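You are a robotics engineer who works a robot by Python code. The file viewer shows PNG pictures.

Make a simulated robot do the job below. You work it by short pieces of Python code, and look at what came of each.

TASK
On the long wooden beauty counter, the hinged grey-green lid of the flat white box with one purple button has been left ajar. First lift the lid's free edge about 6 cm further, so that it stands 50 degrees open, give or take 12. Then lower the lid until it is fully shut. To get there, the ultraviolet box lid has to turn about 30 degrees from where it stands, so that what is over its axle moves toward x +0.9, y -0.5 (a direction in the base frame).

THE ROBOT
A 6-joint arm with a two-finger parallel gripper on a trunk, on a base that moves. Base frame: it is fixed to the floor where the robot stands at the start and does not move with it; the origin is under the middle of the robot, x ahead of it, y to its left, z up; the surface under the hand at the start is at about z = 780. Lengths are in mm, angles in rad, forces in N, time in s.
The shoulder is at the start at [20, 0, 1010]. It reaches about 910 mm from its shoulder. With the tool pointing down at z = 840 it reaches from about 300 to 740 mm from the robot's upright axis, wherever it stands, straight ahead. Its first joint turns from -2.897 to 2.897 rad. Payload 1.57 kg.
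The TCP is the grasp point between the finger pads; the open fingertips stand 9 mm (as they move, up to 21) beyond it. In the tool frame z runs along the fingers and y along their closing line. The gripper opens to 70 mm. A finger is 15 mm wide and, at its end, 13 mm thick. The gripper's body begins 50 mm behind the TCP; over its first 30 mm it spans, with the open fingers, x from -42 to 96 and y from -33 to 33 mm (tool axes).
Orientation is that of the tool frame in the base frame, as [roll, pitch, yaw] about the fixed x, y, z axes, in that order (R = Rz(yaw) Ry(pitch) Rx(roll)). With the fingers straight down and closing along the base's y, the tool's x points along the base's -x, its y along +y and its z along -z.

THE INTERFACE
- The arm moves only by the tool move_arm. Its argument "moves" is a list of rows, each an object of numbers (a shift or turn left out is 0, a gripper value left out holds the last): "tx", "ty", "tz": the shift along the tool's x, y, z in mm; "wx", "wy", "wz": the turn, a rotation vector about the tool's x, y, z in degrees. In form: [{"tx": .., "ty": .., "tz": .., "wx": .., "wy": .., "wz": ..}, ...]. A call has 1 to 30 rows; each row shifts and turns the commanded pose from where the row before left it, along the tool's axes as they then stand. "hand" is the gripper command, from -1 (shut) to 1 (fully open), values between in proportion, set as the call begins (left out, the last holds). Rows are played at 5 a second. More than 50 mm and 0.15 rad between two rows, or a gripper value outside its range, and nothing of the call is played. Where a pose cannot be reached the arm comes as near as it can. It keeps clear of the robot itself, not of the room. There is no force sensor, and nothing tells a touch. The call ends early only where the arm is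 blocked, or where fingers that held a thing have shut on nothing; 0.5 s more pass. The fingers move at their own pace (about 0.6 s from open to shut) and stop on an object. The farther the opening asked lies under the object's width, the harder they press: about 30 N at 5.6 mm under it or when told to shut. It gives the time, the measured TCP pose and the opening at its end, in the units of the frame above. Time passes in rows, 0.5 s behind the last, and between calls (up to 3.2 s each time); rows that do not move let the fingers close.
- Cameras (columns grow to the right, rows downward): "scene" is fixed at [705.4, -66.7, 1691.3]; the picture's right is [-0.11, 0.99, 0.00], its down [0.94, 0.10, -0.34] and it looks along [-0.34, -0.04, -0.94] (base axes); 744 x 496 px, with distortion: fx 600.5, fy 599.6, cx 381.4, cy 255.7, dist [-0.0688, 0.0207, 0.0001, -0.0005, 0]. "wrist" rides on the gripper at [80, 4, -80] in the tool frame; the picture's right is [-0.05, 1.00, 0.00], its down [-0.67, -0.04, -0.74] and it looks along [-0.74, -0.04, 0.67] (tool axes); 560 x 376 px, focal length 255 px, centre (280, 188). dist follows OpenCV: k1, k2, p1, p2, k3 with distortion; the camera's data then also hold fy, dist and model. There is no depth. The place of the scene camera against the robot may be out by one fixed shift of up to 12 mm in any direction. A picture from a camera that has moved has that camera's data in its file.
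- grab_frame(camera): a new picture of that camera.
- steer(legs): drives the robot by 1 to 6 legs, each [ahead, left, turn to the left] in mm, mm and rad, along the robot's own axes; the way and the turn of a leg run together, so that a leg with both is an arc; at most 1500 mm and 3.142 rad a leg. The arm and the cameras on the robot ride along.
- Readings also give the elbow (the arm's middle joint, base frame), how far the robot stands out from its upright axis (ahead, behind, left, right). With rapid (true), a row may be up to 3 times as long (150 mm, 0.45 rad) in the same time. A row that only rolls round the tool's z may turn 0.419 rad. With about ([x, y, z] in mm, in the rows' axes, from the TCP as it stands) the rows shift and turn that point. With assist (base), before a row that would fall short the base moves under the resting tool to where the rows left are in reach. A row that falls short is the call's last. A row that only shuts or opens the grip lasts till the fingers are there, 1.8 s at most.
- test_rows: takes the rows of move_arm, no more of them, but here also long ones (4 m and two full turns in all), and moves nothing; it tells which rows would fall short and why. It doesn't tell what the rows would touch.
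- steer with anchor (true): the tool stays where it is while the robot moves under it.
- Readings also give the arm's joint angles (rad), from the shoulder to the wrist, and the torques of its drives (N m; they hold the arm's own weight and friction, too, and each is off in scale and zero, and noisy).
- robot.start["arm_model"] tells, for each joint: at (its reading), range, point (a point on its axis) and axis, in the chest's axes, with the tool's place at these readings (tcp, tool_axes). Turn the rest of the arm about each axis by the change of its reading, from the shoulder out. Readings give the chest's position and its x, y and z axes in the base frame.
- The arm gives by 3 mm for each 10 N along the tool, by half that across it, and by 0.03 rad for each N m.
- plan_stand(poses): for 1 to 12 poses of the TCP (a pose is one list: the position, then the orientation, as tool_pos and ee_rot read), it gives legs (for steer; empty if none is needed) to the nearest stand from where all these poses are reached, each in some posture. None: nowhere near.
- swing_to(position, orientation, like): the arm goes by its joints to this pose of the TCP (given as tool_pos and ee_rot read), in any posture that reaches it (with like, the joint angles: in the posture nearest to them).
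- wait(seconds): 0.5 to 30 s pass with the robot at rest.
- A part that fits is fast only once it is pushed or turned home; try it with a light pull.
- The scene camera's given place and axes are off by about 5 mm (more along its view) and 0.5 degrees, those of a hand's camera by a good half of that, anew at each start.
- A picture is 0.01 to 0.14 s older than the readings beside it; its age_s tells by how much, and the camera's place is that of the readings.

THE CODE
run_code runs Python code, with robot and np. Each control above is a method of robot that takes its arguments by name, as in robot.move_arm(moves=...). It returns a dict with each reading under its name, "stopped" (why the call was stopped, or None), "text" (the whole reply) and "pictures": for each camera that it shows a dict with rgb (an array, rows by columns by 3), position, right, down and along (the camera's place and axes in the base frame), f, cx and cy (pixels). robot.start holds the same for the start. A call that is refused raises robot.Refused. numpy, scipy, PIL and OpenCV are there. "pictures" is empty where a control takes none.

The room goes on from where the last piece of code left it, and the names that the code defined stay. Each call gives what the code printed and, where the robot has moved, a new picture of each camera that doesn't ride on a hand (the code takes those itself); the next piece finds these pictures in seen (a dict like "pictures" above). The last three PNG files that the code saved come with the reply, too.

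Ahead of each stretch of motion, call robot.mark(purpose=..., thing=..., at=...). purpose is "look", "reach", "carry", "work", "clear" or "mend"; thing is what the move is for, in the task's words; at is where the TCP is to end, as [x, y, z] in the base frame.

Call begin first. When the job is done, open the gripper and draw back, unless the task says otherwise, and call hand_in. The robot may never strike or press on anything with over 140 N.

Request:
begin()

```text
The code runs in /workdir/runs/start0.
time: 0.0
tool_pos: [334.9, -264.7, 1178.7]
ee_rot: [-3.139, -0.001, 3.141]
width: 69.9
joint angles: [0.698, 0.035, 0.0, 1.641, -0.002, 1.466, -0.698]
joint torques: [0.3, -12.02, -0.15, -8.95, 0.05, 0.07, 0.09]
elbow: [60.3, -31.1, 1371.0]
robot x, y, heading: [-1.2, -0.7, 0.003]
stands out: [390.0, 375.0, 322.0, 321.0]
chest position: [1.4, 0.6, 1008.8]
chest axes: [[1.0, 0.0, -0.0007], [0.0, 1.0, 0.0001], [0.0007, -0.0001, 1.0]]
at 0 s; pictures: scene
```

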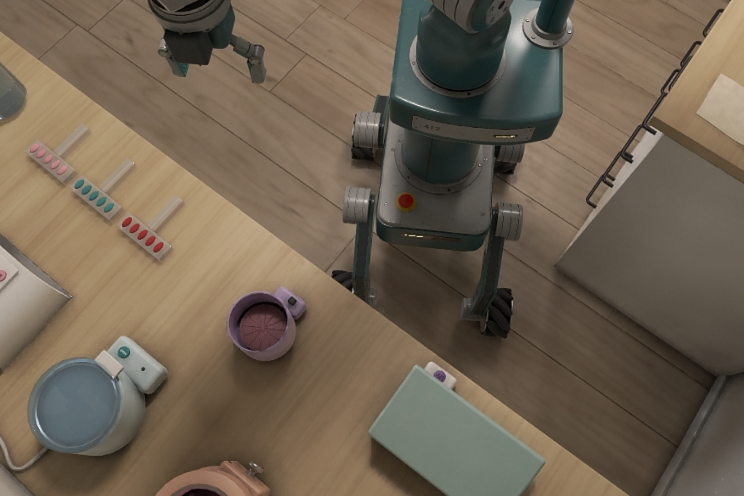

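```python
from PIL import Image
import cv2
s=robot.start
print({k:v for k,v in s.items() if k not in('pictures',)})
for c in ['scene','wrist']:
    r=robot.grab_frame(camera=c)
    p=r['pictures'][c]
    print({k:v for k,v in p.items() if k!='rgb'})
    globals()[c+'0']=p
    Image.fromarray(p['rgb']).save(c+'0.png')
im=Image.fromarray(scene0['rgb']).crop((340,330,580,496)).resize((1440,996),Image.LANCZOS); im.save('crop.png')
```

```text
{'stopped': None, 'text': 'time: 0.0\ntool_pos: [334.9, -264.7, 1178.7]\nee_rot: [-3.139, -0.001, 3.141]\nwidth: 69.9\njoint angles: [0.698, 0.035, 0.0, 1.641, -0.002, 1.466, -0.698]\njoint torques: [0.3, -12.02, -0.15, -8.95, 0.05, 0.07, 0.09]\nelbow: [60.3, -31.1, 1371.0]\nrobot x, y, heading: [-1.2, -0.7, 0.003]\nstands out: [390.0, 375.0, 322.0, 321.0]\nchest position: [1.4, 0.6, 1008.8]\nchest axes: [[1.0, 0.0, -0.0007], [0.0, 1.0, 0.0001], [0.0007, -0.0001, 1.0]]', 'time': 0.0, 'tool_pos': [334.9, -264.7, 1178.7], 'ee_rot': [-3.139, -0.001, 3.141], 'width': 69.9, 'joint angles': [0.698, 0.035, 0.0, 1.641, -0.002, 1.466, -0.698], 'joint torques': [0.3, -12.02, -0.15, -8.95, 0.05, 0.07, 0.09], 'elbow': [60.3, -31.1, 1371.0], 'robot x, y, heading': [-1.2, -0.7, 0.003], 'stands out': [390.0, 375.0, 322.0, 321.0], 'chest position': [1.4, 0.6, 1008.8], 'chest axes': [[1.0, 0.0, -0.0007], [0.0, 1.0, 0.0001], [0.0007, -0.0001, 1.0]], 'arm_model': {'at': [0.69883, 0.03421, 0.0, 1.64043, -0.00122, 1.4659, -0.69848], 'range': [[-2.86234, 2.86234], [-1.46608, 2.05949], [0.0, 0.0], [0.03491, 2.56563], [-2.86234, 2.86234], [-2.00713, 2.00713], [-3.00197, 3.00197]], 'point': [[19.4, 0.1, -166.4], [19.3, 0.1, 1.1], [22.1, -2.3, 109.7], [57.6, -32.3, 361.8], [147.8, -108.1, 387.8], [333.1, -263.8, 362.7], [333.2, -263.9, 292.7]], 'axis': [[0.0007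, -0.0001, -1.0], [0.6433, 0.7656, 0.0004], [0.0, 0.0, 0.0], [0.6433, 0.7656, 0.0004], [0.7616, -0.6398, -0.1032], [0.6432, 0.7657, -0.0007], [0.0006, -0.0015, -1.0]], 'slides': [False, False, False, False, False, False, False], 'tcp': [333.3, -264.1, 171.6], 'tool_axes': [[-1.0, 0.0001, -0.0006], [0.0001, 1.0, -0.0015], [0.0006, -0.0015, -1.0]]}}
{'position': array([ 705.4,  -66.7, 1691.3]), 'right': array([-0.1083,  0.9941,  0.    ]), 'down': array([ 0.9358,  0.1019, -0.3374]), 'along': array([-0.3354, -0.0365, -0.9414]), 'f': 600.5, 'cx': 381.4, 'cy': 255.7, 'fy': 599.6, 'dist': array([-0.0688,  0.0207,  0.0001, -0.0005,  0.    ]), 'model': 'radial', 'age_s': 0.051}
{'position': array([ 254.1, -260.4, 1259.1]), 'right': array([ 5.320e-02,  9.986e-01, -6.000e-04]), 'down': array([ 0.6677, -0.0352,  0.7436]), 'along': array([ 0.7425, -0.0399, -0.6686]), 'f': 255.3, 'cx': 280.0, 'cy': 188.0, 'age_s': 0.046}
at 0 s; pictures: scene0.png, wrist0.png, crop.png
```

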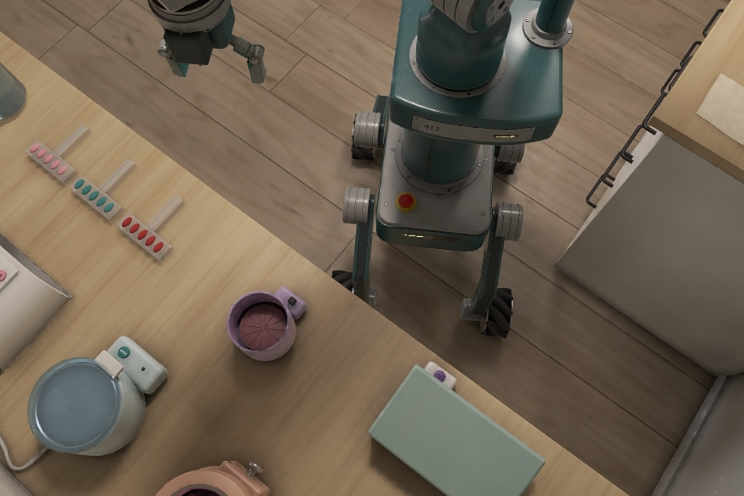

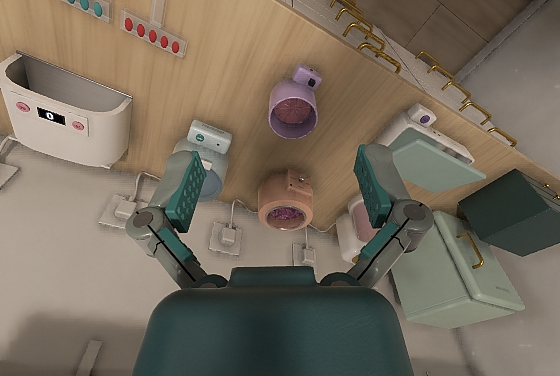

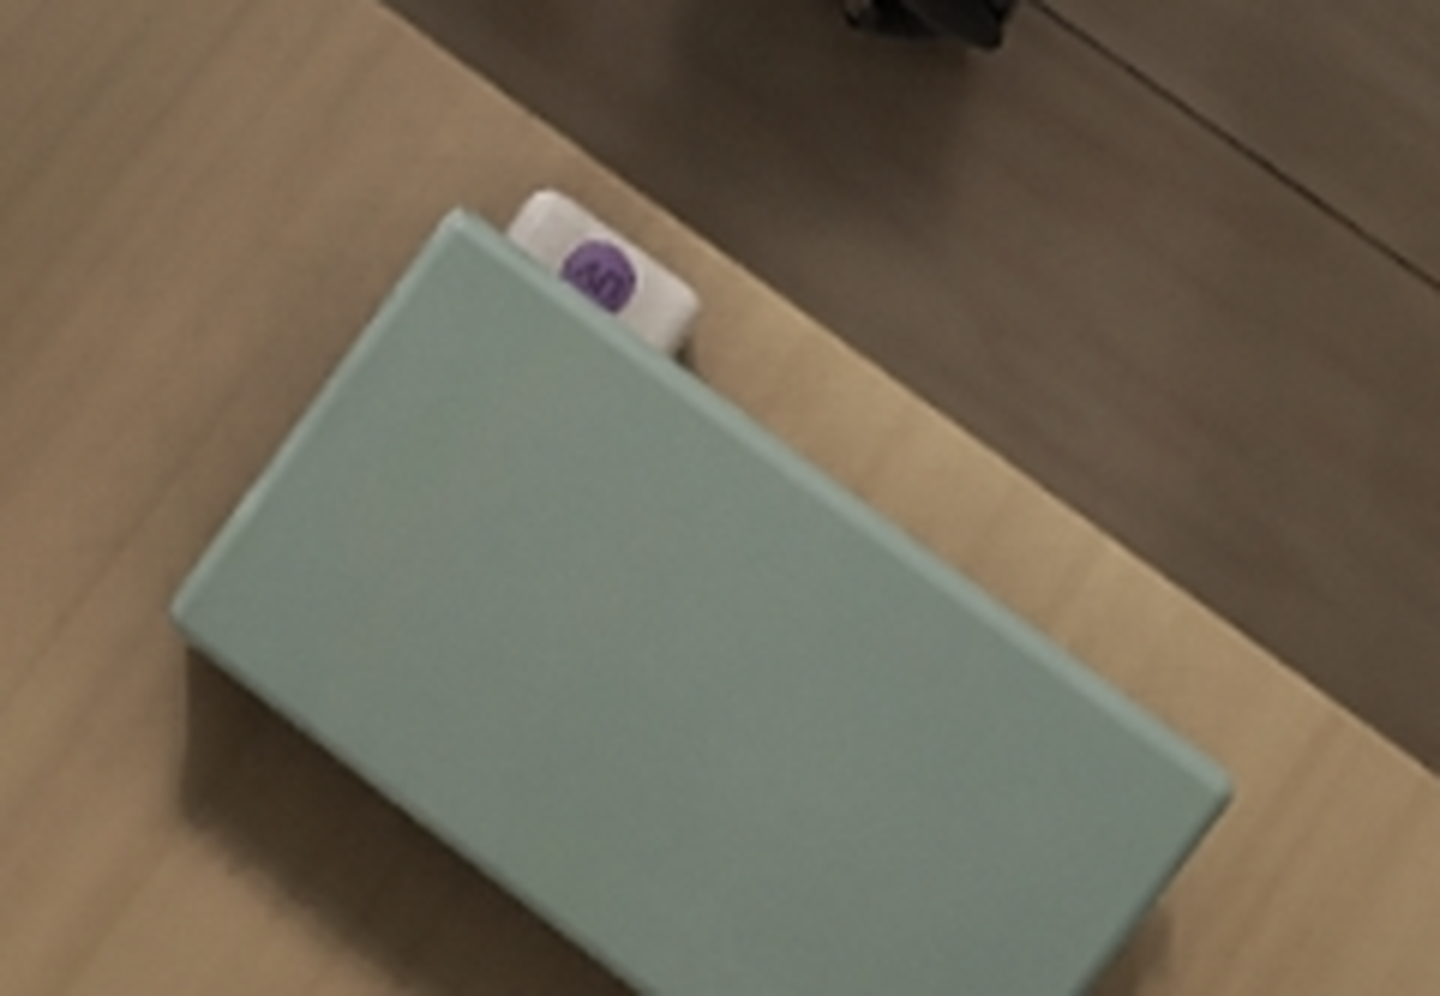

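```python
def crop(p,box,k,name,grid=10,rot=False):
    im=Image.fromarray(p['rgb']).crop(box).resize(((box[2]-box[0])*k,(box[3]-box[1])*k),Image.BICUBIC)
    a=np.array(im).copy()
    if grid:
        for x in range((box[0]//grid+1)*grid,box[2],grid):
            X=int((x-box[0]+.5)*k); cv2.line(a,(X,0),(X,8),(255,255,0),1); cv2.putText(a,str(x),(X-12,20),0,.4,(255,255,0),1)
        for y in range((box[1]//grid+1)*grid,box[3],grid):
            Y=int((y-box[1]+.5)*k); cv2.line(a,(0,Y),(8,Y),(255,255,0),1); cv2.putText(a,str(y),(10,Y+4),0,.4,(255,255,0),1)
    Image.fromarray(a).save(name)
crop(wrist0,(360,85,510,215),8,'crop.png')
Image.fromarray(wrist0['rgb'][::-1,::-1]).resize((1400,940),Image.BICUBIC).save('w.png')
```

```text
at 0 s; pictures: crop.png, w.png
```

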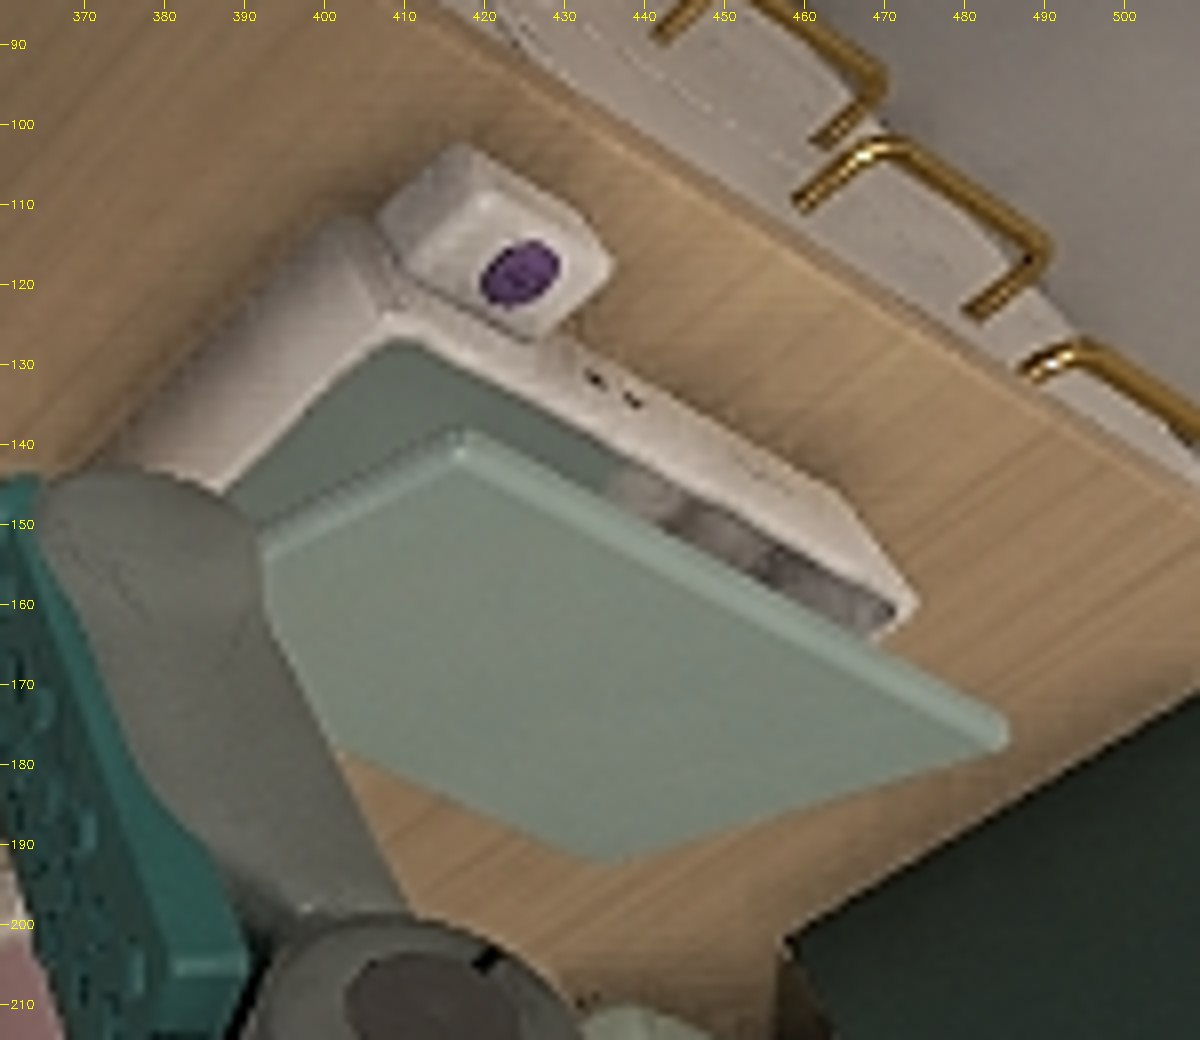

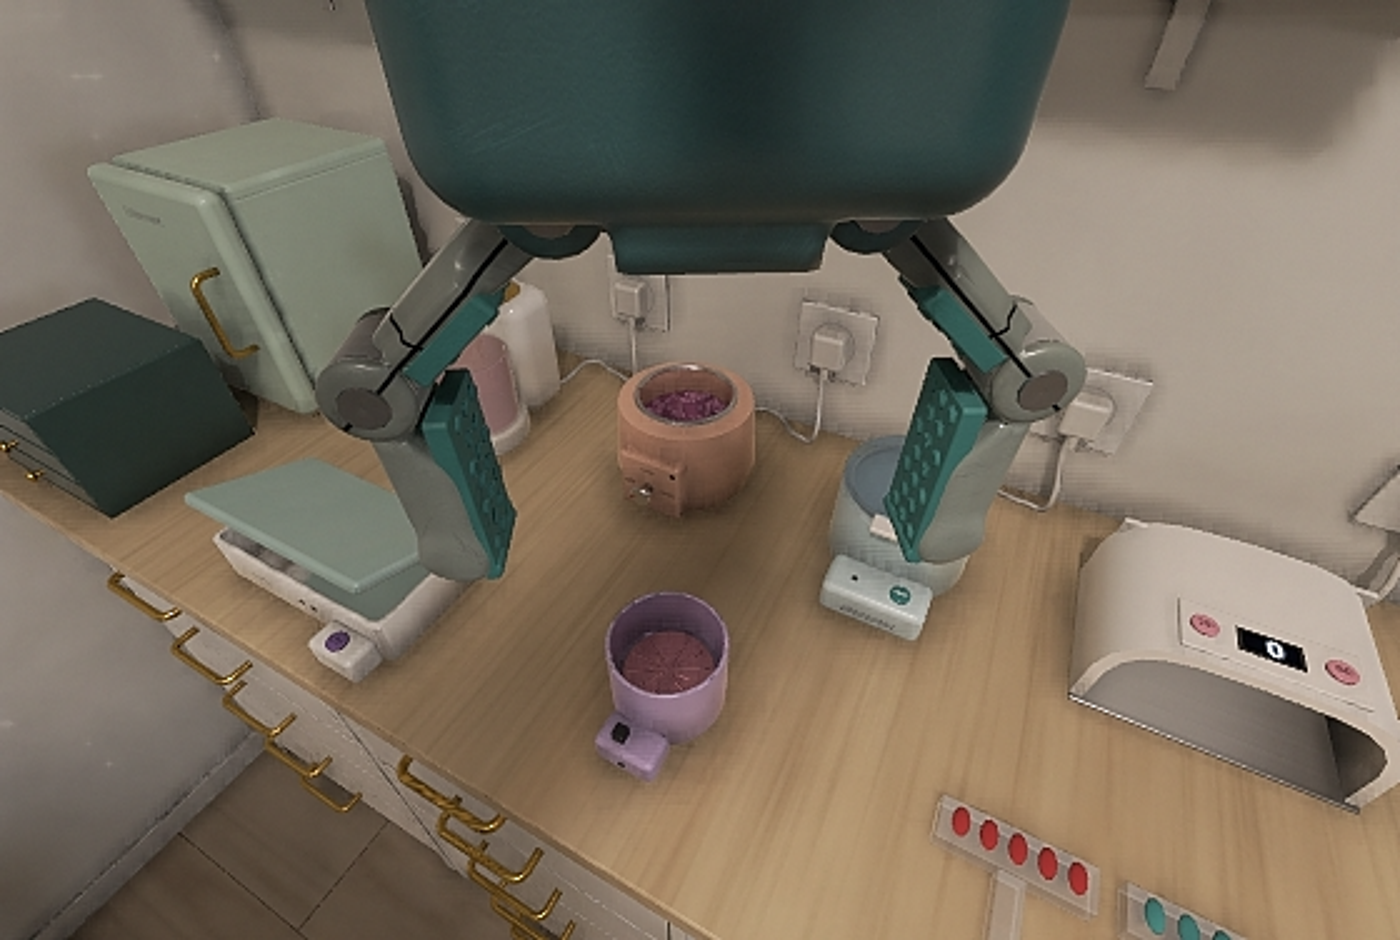

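```python
from scipy.spatial.transform import Rotation as Rot
from scipy.optimize import least_squares
np.set_printoptions(precision=2,suppress=True)
def ray(p,u,v):
    K=np.array([[p['f'],0,p['cx']],[0,p.get('fy',p['f']),p['cy']],[0,0,1.]])
    d=p.get('dist',np.zeros(5))
    x,y=cv2.undistortPoints(np.array([[[u,v]]],float),K,np.array(d,float))[0,0]
    r=x*np.array(p['right'])+y*np.array(p['down'])+np.array(p['along'])
    return np.array(p['position'],float),r/np.linalg.norm(r)
def proj(p,P):
    P=np.atleast_2d(P)-np.array(p['position'])
    c=np.stack([P@p['right'],P@p['down'],P@p['along']],1)
    K=np.array([[p['f'],0,p['cx']],[0,p.get('fy',p['f']),p['cy']],[0,0,1.]])
    return cv2.projectPoints(c,np.zeros(3),np.zeros(3),K,np.array(p.get('dist',np.zeros(5)),float))[0][:,0]
def tri(obs):
    A=np.zeros((3,3));b=np.zeros(3);rs=[ray(*o) for o in obs]
    for o,d in rs:
        M=np.eye(3)-np.outer(d,d);A+=M;b+=M@o
    P=np.linalg.solve(A,b)
    return P,[round(float(np.linalg.norm(np.cross(P-o,d))),1) for o,d in rs]
def onz(p,u,v,z):
    o,d=ray(p,u,v);return o+d*(z-o[2])/d[2]
A,e=tri([(scene0,415.8,366.5),(wrist0,417.1,141)]);print(A,e)
B,e=tri([(scene0,544.2,462),(wrist0,484.9,176.7)]);print(B,e)
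Bt,e=tri([(scene0,439.3,375.7),(wrist0,424.5,118.6)]);print(Bt,e)
print(B-A,np.linalg.norm(B-A))
for z in (820,830,840,850): print(z,onz(scene0,368.7,431.5,z),onz(wrist0,436,192.6,z))
print('counter edge',onz(scene0,0,31,780),onz(scene0,403,330,780),onz(scene0,580,459,780),onz(wrist0,412,86,780),onz(wrist0,509,148,780))
print('red nails',tri([(scene0,143,235),(wrist0,153,36)]))
print('purple switch',tri([(scene0,292.5,300.5),(wrist0,311,82)]))
```

```text
[564.94 -28.38 876.43] [7.3, 7.3]
[670.75 149.73 874.51] [7.8, 7.8]
[563.13   9.62 808.35] [7.3, 7.3]
[105.81 178.11  -1.92] 207.17802940010247
820 [657.57 -89.76 820.  ] [781.26 121.16 820.  ]
830 [658.12 -89.5  830.  ] [769.25 112.47 830.  ]
840 [658.67 -89.23 840.  ] [757.25 103.78 840.  ]
850 [659.21 -88.97 850.  ] [745.24  95.09 850.  ]
counter edge [   0.79 -885.25  780.  ] [498.53 -55.63 780.  ] [662.61 219.82 780.  ] [503.69 -17.14 780.  ] [672.19 264.86 780.  ]
red nails (array([ 390.37, -486.64,  786.67]), [6.3, 6.3])
purple switch (array([ 475.06, -221.94,  806.52]), [6.5, 6.5])
at 0 s; pictures: none, as the robot has not moved
```

```python
from scipy.spatial.transform import Slerp
ang=np.radians(-30.8)
U=np.array([np.cos(ang),np.sin(ang),0]);V=np.array([-np.sin(ang),np.cos(ang),0]);Z=np.array([0,0,1.])
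def toolR(a):
    a=np.radians(a);z=U*np.cos(a)-Z*np.sin(a);x=-V;y=np.cross(z,x)
    return np.stack([x,y,z],1)
def rows_for(poses,start):
    p,R=start;out=[]
    for q,S in poses:
        t=R.T@(q-p);w=Rot.from_matrix(R.T@S).as_rotvec(degrees=True)
        out.append(dict(zip(['tx','ty','tz','wx','wy','wz'],map(float,[*t,*w]))));p,R=q,S
    return out
def pose_of(r): return np.array(r['tool_pos']),Rot.from_euler('xyz',r['ee_rot']).as_matrix()
cmd=pose_of(robot.start)
M=np.array([612,66,872.]);R1=toolR(35);pre=M-90*R1[:,2]
ctrl=M-230*R1[:,2]-60*V
N=18
sl=Slerp([0,1],Rot.from_matrix([cmd[1],R1]))
path=[]
for i in range(1,N+1):
    t=i/N
    path.append(((1-t)**2*cmd[0]+2*t*(1-t)*ctrl+t*t*pre,sl(t).as_matrix()))
rows=rows_for(path,cmd)
print(robot.test_rows(moves=rows)['text'])
def camat(p,R):
    return dict(position=p+R@[80,4,-80],right=R@[-.053,.998,0],down=R@[-.668,-.035,-.743],along=R@[-.742,-.04,.669],f=255.3,cx=280,cy=188)
C=np.array([652,-83,836.]);D=np.array([758,97,836.])
for i,((p,R),r) in enumerate(zip(path,rows)):
    print(i,p,round(np.linalg.norm([r['tx'],r['ty'],r['tz']])),round(np.linalg.norm([r['wx'],r['wy'],r['wz']]),1),proj(camat(p,R),[A,B,C,D]).round().tolist())
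more=[(M,R1),(M+35*U+65*Z,toolR(55)),(M-10*U-45*Z,toolR(62))]
print(robot.test_rows(moves=rows_for(path+more,cmd))['text'])
print(R1)
```

```text
every row is in reach
0 [ 344.43 -224.14 1159.57] 46 4.4 [[397.0, 148.0], [466.0, 189.0], [353.0, 166.0], [418.0, 199.0]]
1 [ 354.24 -185.95 1141.03] 44 4.4 [[380.0, 152.0], [450.0, 198.0], [336.0, 166.0], [402.0, 205.0]]
2 [ 364.32 -150.12 1123.07] 41 4.4 [[363.0, 153.0], [433.0, 206.0], [320.0, 164.0], [386.0, 208.0]]
3 [ 374.68 -116.66 1105.69] 39 4.4 [[346.0, 151.0], [417.0, 211.0], [304.0, 160.0], [370.0, 209.0]]
4 [ 385.32  -85.55 1088.89] 37 4.4 [[329.0, 147.0], [400.0, 214.0], [288.0, 153.0], [355.0, 209.0]]
5 [ 396.23  -56.81 1072.68] 35 4.4 [[313.0, 140.0], [384.0, 215.0], [273.0, 144.0], [340.0, 207.0]]
6 [ 407.42  -30.44 1057.05] 33 4.4 [[297.0, 131.0], [369.0, 215.0], [259.0, 133.0], [327.0, 204.0]]
7 [ 418.88   -6.42 1042.  ] 31 4.4 [[282.0, 119.0], [355.0, 214.0], [246.0, 119.0], [314.0, 199.0]]
8 [ 430.62   15.23 1027.54] 29 4.4 [[269.0, 104.0], [342.0, 211.0], [234.0, 104.0], [302.0, 192.0]]
9 [ 442.63   34.52 1013.66] 27 4.4 [[256.0, 87.0], [329.0, 207.0], [224.0, 85.0], [291.0, 185.0]]
10 [ 454.92   51.44 1000.37] 25 4.4 [[245.0, 67.0], [318.0, 203.0], [215.0, 65.0], [282.0, 177.0]]
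11 [467.49  66.   987.65] 23 4.4 [[236.0, 43.0], [309.0, 198.0], [208.0, 42.0], [274.0, 168.0]]
12 [480.33  78.2  975.52] 21 4.4 [[229.0, 17.0], [301.0, 193.0], [202.0, 17.0], [268.0, 159.0]]
13 [493.45  88.04 963.98] 20 4.4 [[224.0, -14.0], [294.0, 188.0], [199.0, -12.0], [263.0, 150.0]]
14 [506.84  95.51 953.01] 19 4.4 [[223.0, -49.0], [288.0, 183.0], [199.0, -43.0], [260.0, 141.0]]
15 [520.51 100.62 942.63] 18 4.4 [[224.0, -90.0], [284.0, 180.0], [202.0, -76.0], [258.0, 133.0]]
16 [534.45 103.37 932.84] 17 4.4 [[231.0, -136.0], [281.0, 179.0], [209.0, -113.0], [257.0, 126.0]]
17 [548.67 103.75 923.62] 17 4.4 [[245.0, -191.0], [279.0, 180.0], [221.0, -153.0], [258.0, 120.0]]
every row is in reach
[[-0.51 -0.49  0.7 ]
 [-0.86  0.29 -0.42]
 [-0.   -0.82 -0.57]]
at 0 s; pictures: scene
```

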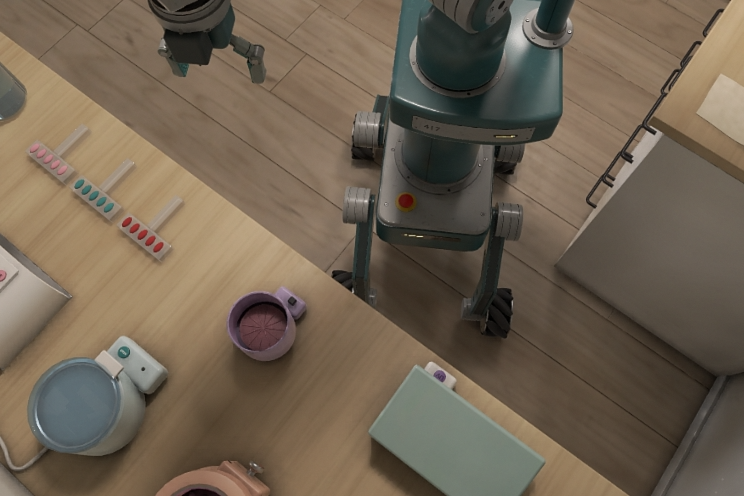

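```python
def go(poses,**kw):
    global cmd,last
    r=robot.move_arm(moves=rows_for(poses,cmd),**kw)
    cmd=poses[-1];last=r
    p,R=pose_of(r)
    print(r['text']);print('stopped',r['stopped'],'err',p-cmd[0],Rot.from_matrix(R@cmd[1].T).as_rotvec(degrees=True))
    return r
robot.mark(purpose='reach',thing='free edge of the grey-green lid',at=path[11][0].tolist())
r=go(path[:12])
wrist1=robot.grab_frame(camera='wrist')['pictures']['wrist']
print({k:v for k,v in wrist1.items() if k!='rgb'})
crop(wrist1,(0,0,560,376),2,'w.png',grid=50)
crop(wrist1,(170,0,390,230),6,'crop.png')
```

```text
time: 3.5
tool_pos: [465.9, 64.4, 988.5]
ee_rot: [-2.503, 0.114, -2.445]
width: 69.9
joint angles: [-0.374, 0.171, 0.0, 2.155, -0.946, 0.724, 0.421]
joint torques: [-0.47, -12.44, -0.25, -6.97, -0.46, 0.28, 0.08]
elbow: [114.1, 35.7, 1362.6]
joints allow a turn about the tool's z of: [2.443, -3.316]
robot x, y, heading: [-1.2, -0.7, 0.003]
stands out: [498.0, 374.0, 323.0, 321.0]
chest position: [0.8, 1.8, 1008.9]
chest axes: [[1.0, 0.0, -0.0009], [0.0, 1.0, -0.0012], [0.0009, 0.0012, 1.0]]
stopped None err [-1.59 -1.6   0.85] [0.42 0.32 0.14]
{'position': array([ 366.3,   48.7, 1040. ]), 'right': array([-0.42,  0.69, -0.59]), 'down': array([0.19, 0.7 , 0.69]), 'along': array([ 0.89,  0.18, -0.42]), 'f': 255.3, 'cx': 280.0, 'cy': 188.0, 'age_s': 0.046}
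at 3 s; pictures: scene, w.png, crop.png
```

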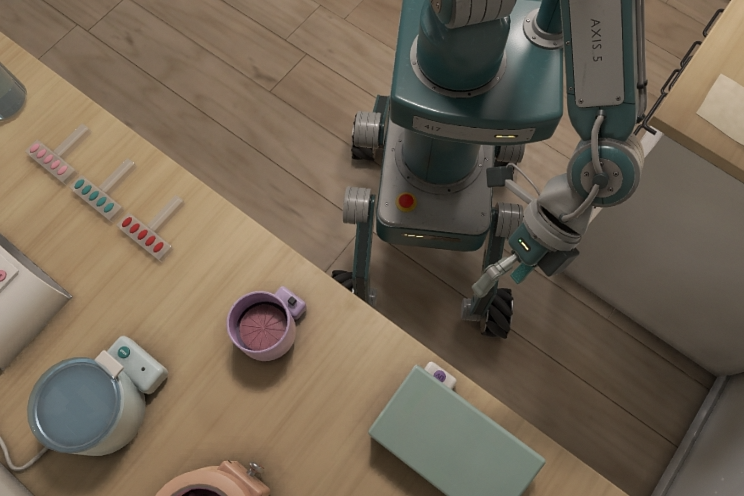

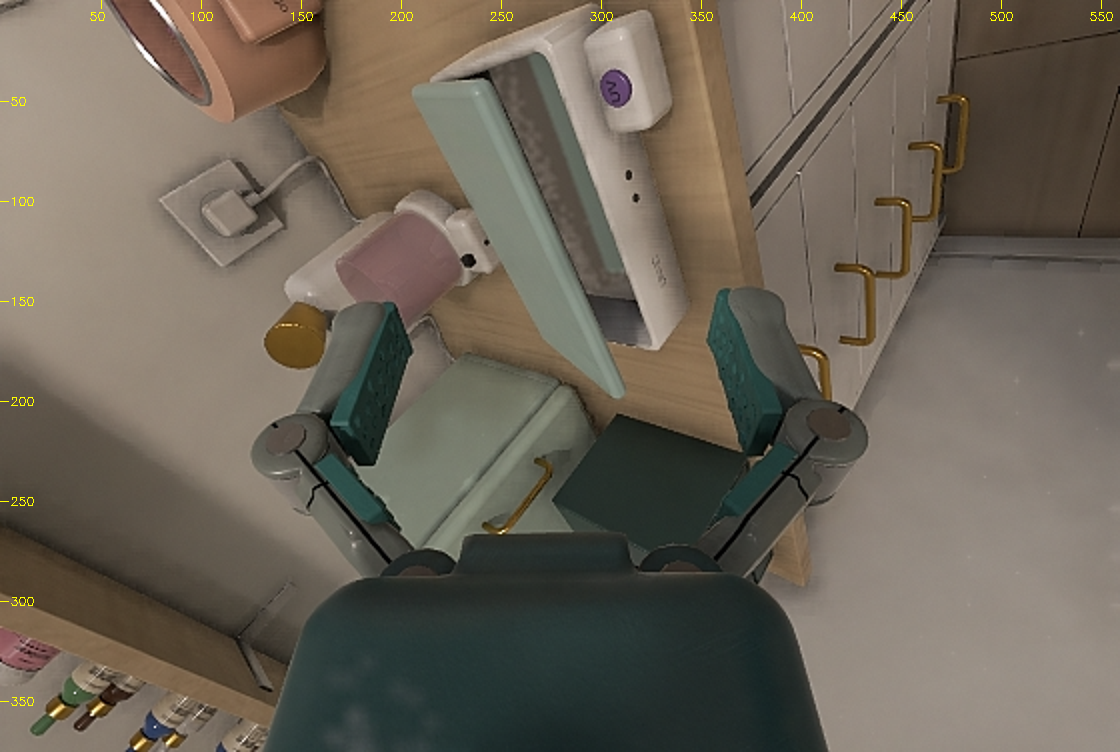

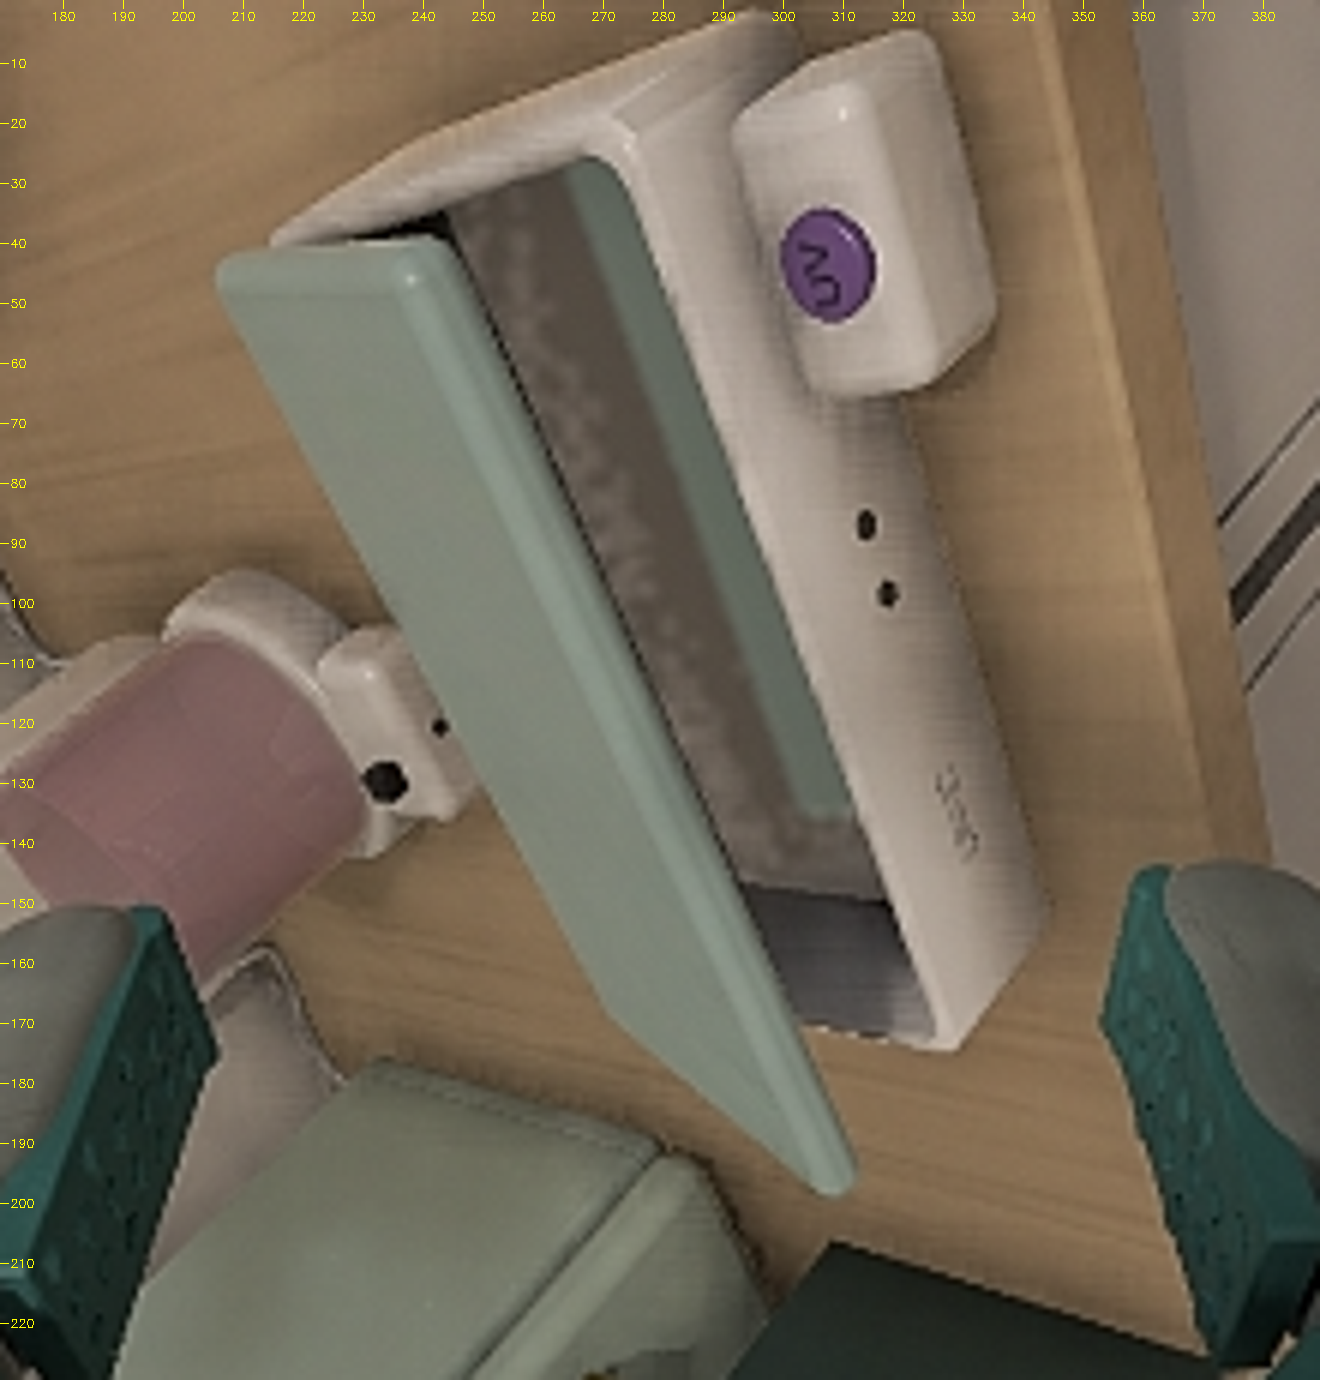

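```python
F={'A':[(417.1,141),(237.8,45.8),(415.8,366.5)],'B':[(484.9,176.7),(308.2,197.8),(544.2,462)],'C':[None,(206.5,46.2),(368.7,431.5)],'D':[(436,192.6),(271.5,169.2),None],
'btn':[(424.5,118.6),(306.5,43.8),(439.3,375.7)],'l1':[(433.9,131.8),(313.8,86.8),None],'l2':[(438.5,134.6),(317.5,98.5),None],'rimB':[(474.1,159.9),(328.7,174.2),None],'rimA':[(408.9,124.3),(273.2,20.3),None]}
uvz=lambda P:np.array([P@U,P@V,P[2]])
W={}
for k,f in F.items():
    if f[0] and f[1]:
        P,e=tri([(wrist0,*f[0]),(wrist1,*f[1])]);W[k]=P;print(k,P,uvz(P),e)
def shifted(p,s):
    q=dict(p);q['position']=np.array(p['position'])+s;return q
def res(s): return np.concatenate([(proj(shifted(scene0,s),W[k])[0]-F[k][2]) for k in ('A','B','btn')]+[s/15])
sol=least_squares(res,np.zeros(3));SH=sol.x;print(SH,sol.fun)
sc=shifted(scene0,SH)
for k,f in F.items():
    P,e=tri([(c,*x) for c,x in zip((wrist0,wrist1,sc),f) if x]);W[k]=P;print(k,P,uvz(P),e)
for a,b in (('A','C'),('B','D')):
    d=uvz(W[a]-W[b]);print(d,np.linalg.norm(d),np.degrees(np.arctan2(d[2],-d[0])))
print([uvz(x) for x in (onz(sc,403,330,780),onz(sc,580,459,780),onz(wrist0,412,86,780),onz(wrist0,509,148,780),onz(wrist1,344.5,5,780),onz(wrist1,370,135,780))])
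```

```text
A [558.72 -24.03 880.16] [492.23 265.45 880.16] [0.1, 0.1]
B [657.21 146.48 883.27] [489.51 462.33 883.27] [1.2, 1.2]
D [745.03  94.64 848.26] [591.49 462.78 848.26] [1.7, 1.7]
btn [555.55  12.13 815.69] [470.99 294.88 815.69] [0.5, 0.5]
l1 [592.91  47.33 809.17] [485.05 344.25 809.17] [0.3, 0.3]
l2 [601.09  60.26 808.75] [485.46 359.54 808.75] [0.3, 0.3]
rimB [655.08 148.37 833.81] [486.72 462.88 833.81] [0.7, 0.7]
rimA [555.72 -23.5  830.83] [489.38 264.37 830.83] [0.4, 0.4]
[-17.31  11.85 -26.86] [-0.15  1.59  0.49 -1.74 -0.32  0.19 -1.15  0.79 -1.79]
A [557.41 -24.11 881.24] [491.14 264.71 881.24] [0.8, 0.5, 0.6]
B [658.79 146.92 882.25] [490.64 463.52 882.25] [1.6, 1.0, 0.9]
C [643.27 -76.16 845.11] [591.54 263.97 845.11] [0.4, 0.4]
D [745.03  94.64 848.26] [591.49 462.78 848.26] [1.7, 1.7]
btn [555.37  12.26 815.87] [470.77 294.9  815.87] [0.5, 0.5, 0.3]
l1 [592.91  47.33 809.17] [485.05 344.25 809.17] [0.3, 0.3]
l2 [601.09  60.26 808.75] [485.46 359.54 808.75] [0.3, 0.3]
rimB [655.08 148.37 833.81] [486.72 462.88 833.81] [0.7, 0.7]
rimA [555.72 -23.5  830.83] [489.38 264.37 830.83] [0.4, 0.4]
[-100.4     0.75   36.13] 106.70127285215544 19.791891244918933
[-100.85    0.74   33.99] 106.42735474303267 18.62767458462489
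[array([441.16, 211.64, 780.  ]), array([441.07, 522.81, 780.  ]), array([441.43, 243.19, 780.  ]), array([441.77, 571.7 , 780.  ]), array([443.76, 279.89, 780.  ]), array([444.22, 430.98, 780.  ])]
at 3 s; pictures: none, as the robot has not moved
```

```python
VC=364.
P3=lambda u,z,v=VC:U*u+V*v+Z*z
dn=lambda a:(np.array([np.cos(np.radians(a)),-np.sin(np.radians(a))]),np.array([np.sin(np.radians(a)),np.cos(np.radians(a))]))
d,n=dn(35)
E=np.array([486,872.])
pre=P3(*(E+n*10-d*40))
R1=toolR(35)
ctrl=pre-70*R1[:,2]
sl=Slerp([0,1],Rot.from_matrix([cmd[1],R1]))
ts=[.12,.28,.45,.61,.75,.87,.95,1]
path=[((1-t)**2*cmd[0]+2*t*(1-t)*ctrl+t*t*pre,sl(t).as_matrix()) for t in ts]
print(pre,robot.test_rows(moves=rows_for(path,cmd))['text'])
robot.mark(purpose='reach',thing='free edge of the grey-green lid',at=pre.tolist())
r=go(path,hand=40/35-1)
wrist2=robot.grab_frame(camera='wrist')['pictures']['wrist'];r2=r
crop(wrist2,(0,0,560,376),2,'w.png',grid=50)
crop(wrist2,(190,60,410,260),6,'crop.png')
print({k:proj(wrist2,P)[0] for k,P in W.items()})
```

```text
[580.62  77.65 903.13] every row is in reach
time: 6.0
tool_pos: [579.1, 79.3, 906.7]
ee_rot: [-2.185, -0.003, -2.108]
width: 39.7
joint angles: [-0.354, 0.56, 0.0, 2.002, -1.747, 0.703, 0.85]
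joint torques: [-0.16, -19.1, -0.36, -6.76, -0.43, 1.02, -0.03]
elbow: [232.6, 77.6, 1296.0]
joints allow a turn about the tool's z of: [2.094, -3.84]
robot x, y, heading: [-1.2, -0.7, 0.003]
stands out: [613.0, 374.0, 323.0, 321.0]
chest position: [1.2, 1.9, 1008.9]
chest axes: [[1.0, 0.0, -0.0013], [0.0, 1.0, -0.0013], [0.0013, 0.0013, 1.0]]
stopped None err [-1.52  1.65  3.57] [-0.05  0.25  0.02]
{'A': array([ 263.77, -194.07]), 'B': array([286.6 , 225.01]), 'D': array([257.71, 148.38]), 'btn': array([435.59, -61.73]), 'l1': array([386.2 ,  53.79]), 'l2': array([379.91,  79.05]), 'rimB': array([332.58, 200.14]), 'rimA': array([ 393.68, -186.5 ]), 'C': array([ 219.29, -142.72])}
at 6 s; pictures: scene, w.png, crop.png
```

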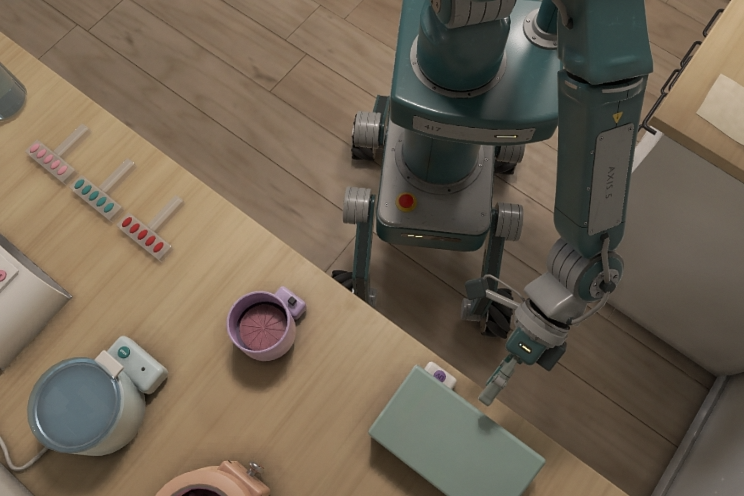

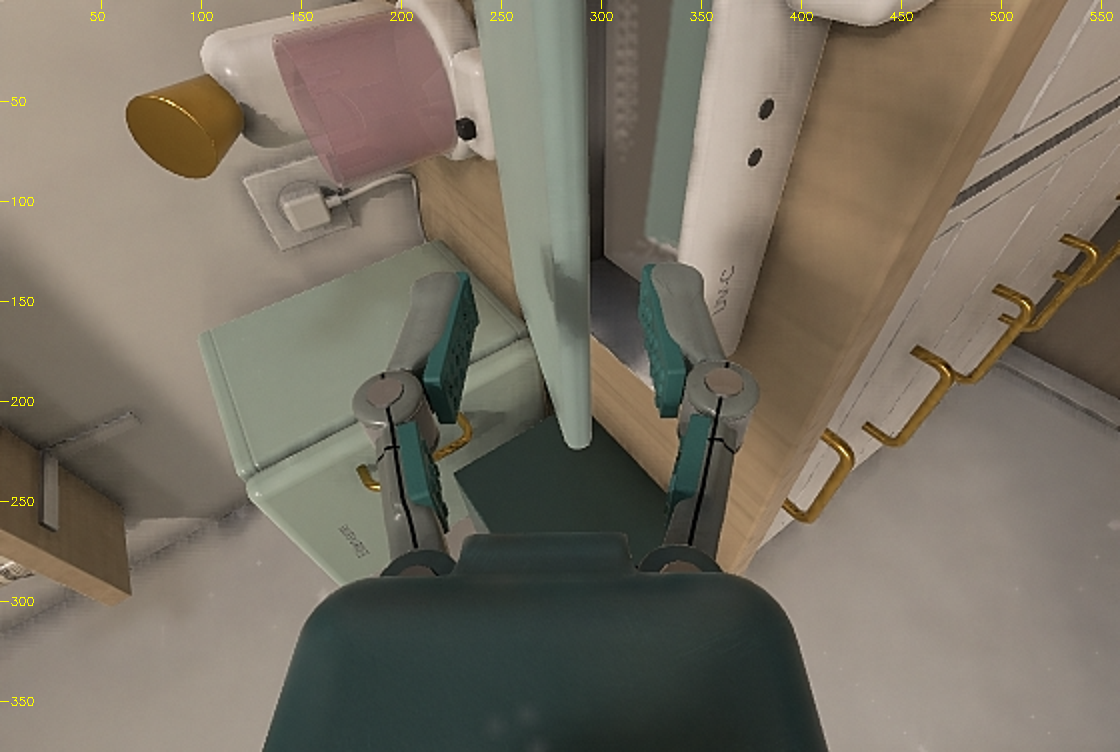

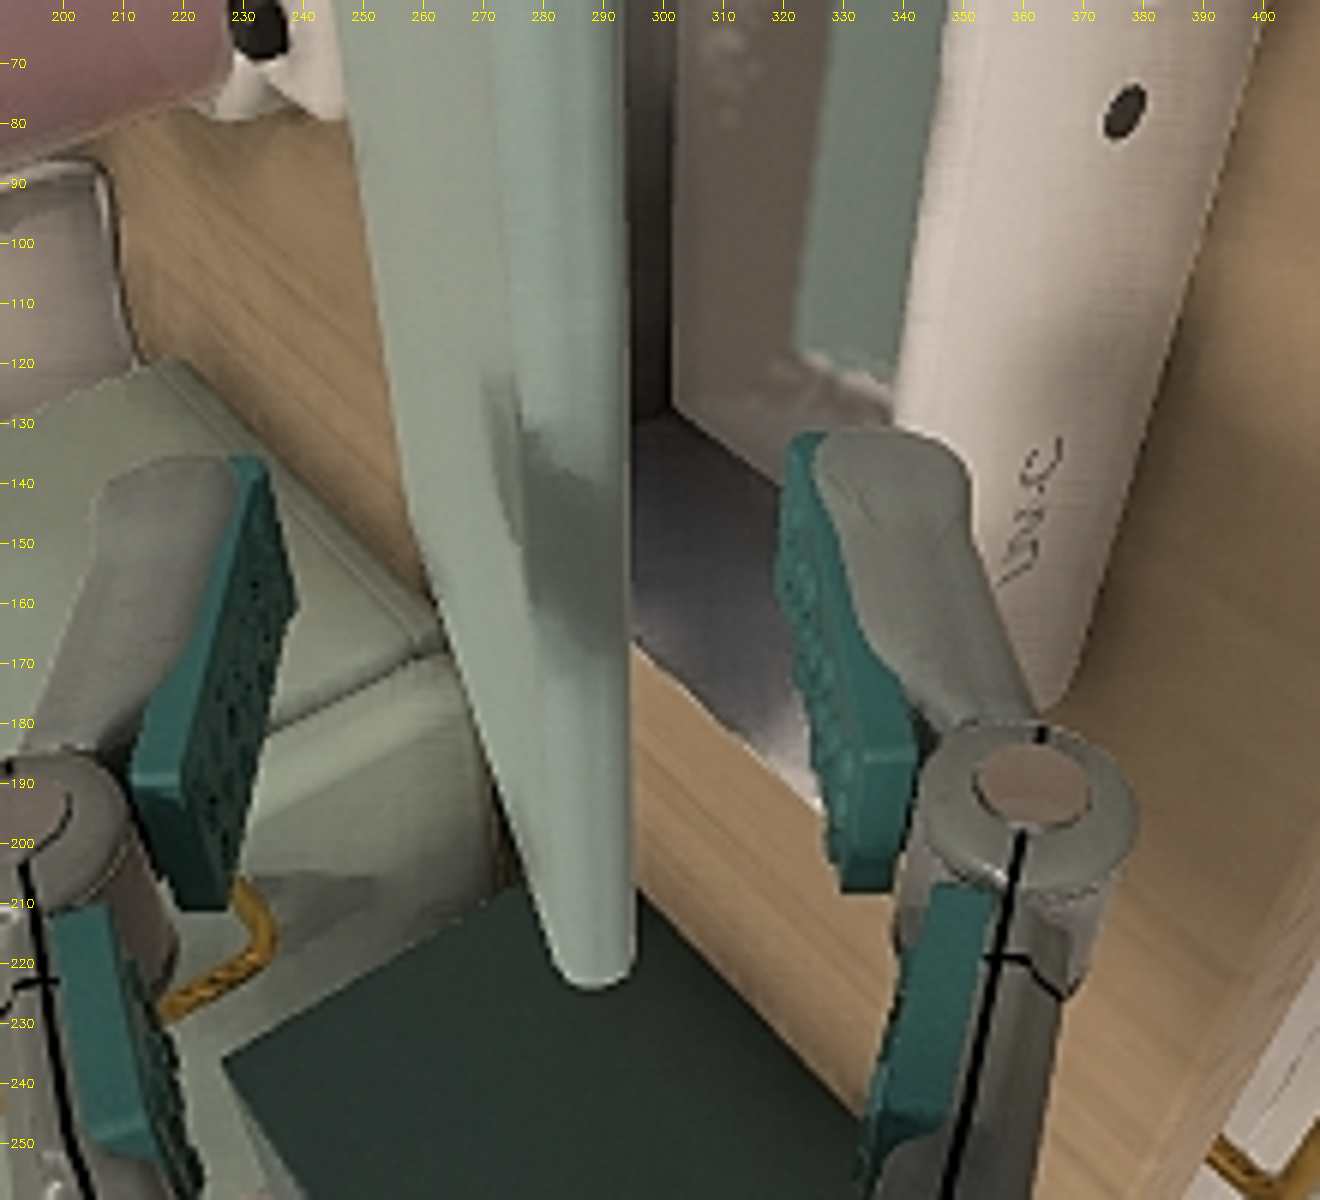

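```python
def line2(p,pts):
    out=[]
    for q in pts:
        o,d=ray(p,*q);out.append(np.arctan2(d[2],d@U))
    return np.array([o@U,o[2]]),np.mean(out),np.degrees(out)
def show(name,p,pts,u=None,z=None):
    o,a,al=line2(p,pts)
    print(name,o,al,('z at u=%g: %.1f'%(u,o[1]+np.tan(a)*(u-o[0]))) if u else ('u at z=%g: %.1f'%(z,o[0]+(z-o[1])/np.tan(a))))
show('low2',wrist2,[(293.5,70),(295,200)],u=487)
show('low1',wrist1,[(245,43),(311.5,191)],u=487)
show('low0',wrist0,[(419.5,138),(484,173.5)],z=872)
show('front sc',sc,[(418,364.5),(544,460)],z=876)
show('back2',wrist2,[(245,60),(257.5,145)],u=592)
show('back1',wrist1,[(206,48),(270.5,168)],u=592)
show('back0',wrist0,[(403,179),(433,192)],z=846)
show('back sc',sc,[(369,434),(446,495)],z=842)
show('rim2',wrist2,[(346.5,60),(338,128)],u=490)
show('rim1',wrist1,[(274.5,32),(325,168)],u=490)
show('rim0',wrist0,[(412,127),(471,159.5)],z=833)
for k,x in (('l1',(382.7,53.8)),('l2',(376.9,78.2))):
    P,e=tri([(wrist0,*F[k][0]),(wrist1,*F[k][1]),(wrist2,*x)]);print(k,uvz(P),e)
p,R=pose_of(r2);print('tcp',uvz(p),'cmd',uvz(cmd[0]))
for q,y in (((233,136),-19.85),((239,160),-19.85),((321,132),19.85),((318.7,156),19.85),((219,190),-19.85),((335,186),19.85)):
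    o,d=ray(wrist2,*q);o=R.T@(o-p);d=R.T@d
    x=-7.5 if 150<q[1]<165 else 7.5
    print(q,o+d*(y-o[1])/d[1],o+d*(x-o[0])/d[0])
for q in ((350,138),(351,150),(361,180),(379,195),(361,190)):
    o,d=ray(wrist2,*q);o=R.T@(o-p);d=R.T@d;print('outer',q,o+d*(7.5-o[0])/d[0])
```

```text
low2 [389.77 948.6 ] [-36.91 -36.84] z at u=487: 875.7
low1 [ 289.7 1040. ] [-39.81 -40.02] z at u=487: 874.9
low0 [ 351.6 1259.1] [-70.53 -70.45] u at z=872: 488.7
front sc [ 619.13 1664.44] [-99.59 -99.4 ] u at z=876: 487.2
back2 [389.77 948.6 ] [-26.57 -26.53] z at u=592: 847.6
back1 [ 289.7 1040. ] [-32.61 -32.55] z at u=592: 846.8
back0 [ 351.6 1259.1] [-59.28 -59.42] u at z=846: 596.4
back sc [ 619.13 1664.44] [-91.76 -91.68] u at z=842: 594.4
rim2 [389.77 948.6 ] [-48.12 -48.3 ] z at u=490: 836.4
rim1 [ 289.7 1040. ] [-45.88 -46.02] z at u=490: 833.0
rim0 [ 351.6 1259.1] [-71.94 -72.04] u at z=833: 490.2
l1 [485.39 344.09 809.86] [0.4, 0.9, 1.3]
l2 [485.64 359.01 809.69] [0.3, 1.0, 1.2]
tcp [456.82 364.64 906.7 ] cmd [458.97 364.   903.13]
(233, 136) [ 14.93 -19.85  13.51] [  7.5  -22.55  23.68]
(239, 160) [  0.16 -19.85  14.17] [ -7.5  -22.13  22.84]
(321, 132) [10.01 19.85 20.22] [ 7.5  20.38 23.65]
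(318.7, 156) [-6.05 19.85 21.7 ] [-7.5  20.1  23.35]
(219, 190) [ 17.96 -19.85 -20.95] [  7.5  -23.83 -11.55]
(335, 186) [ 16.87  19.85 -20.12] [  7.5   22.03 -11.72]
outer (350, 138) [ 7.5  33.23 17.98]
outer (351, 150) [ 7.5  32.11  9.39]
outer (361, 180) [ 7.5  32.63 -9.04]
outer (379, 195) [  7.5   37.61 -17.06]
outer (361, 190) [  7.5   31.54 -14.27]
at 6 s; pictures: none, as the robot has not moved
```

```python
cmd=(cmd[0]+0.8*(pose_of(r2)[0]-cmd[0]),cmd[1])
H=np.array([594,839.]);TH0=20.
def lidpt(P0,th):
    a=np.radians(th-TH0);x,z=np.array(P0)-H
    return H+np.array([x*np.cos(a)+z*np.sin(a),-x*np.sin(a)+z*np.cos(a)])
E0=np.array([488.5,874.])
def under(th,a,gap=0,back=0):
    d,n=dn(a);return P3(*(lidpt(E0,th)+n*(19.5-gap)-d*back)),toolR(a)
entry=[under(20,35,g,b) for g,b in ((10,37),(9.5,26),(8,14),(5.5,5),(2.5,0))]
ths=[20.5,22.5,25.5,29,33,37,41,44.5,47.5,49.3,50]
lift=[under(t,35+(t-20)*20/30) for t in ths]
print(robot.test_rows(moves=rows_for(entry+lift,cmd))['text'])
robot.mark(purpose='work',thing='grey-green lid: lift its free edge to 50 degrees',at=lift[-1][0].tolist())
r3=go(entry+lift)
wrist3=robot.grab_frame(camera='wrist')['pictures']['wrist']
scene3=robot.grab_frame(camera='scene')['pictures']['scene']
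crop(wrist3,(0,0,560,376),2,'w.png',grid=50)
crop(scene3,(340,330,580,496),6,'crop.png')
```

```text
every row is in reach
time: 9.7
tool_pos: [647.4, 38.7, 931.9]
ee_rot: [-2.532, 0.004, -2.107]
width: 39.9
joint angles: [-0.173, 0.604, 0.0, 1.646, -0.796, 0.546, -0.237]
joint torques: [0.38, -21.22, -0.2, -8.02, -0.46, -0.17, 0.07]
elbow: [255.8, 41.5, 1286.8]
joints allow a turn about the tool's z of: [3.142, -2.793]
robot x, y, heading: [-1.2, -0.7, 0.003]
stands out: [683.0, 374.0, 323.0, 321.0]
chest position: [1.3, 1.7, 1008.9]
chest axes: [[1.0, 0.0, -0.0015], [0.0, 1.0, -0.0011], [0.0015, 0.0011, 1.0]]
stopped None err [ 0.52  0.55 -1.35] [ 0.23 -0.05  0.08]
at 10 s; pictures: scene, w.png, crop.png
```

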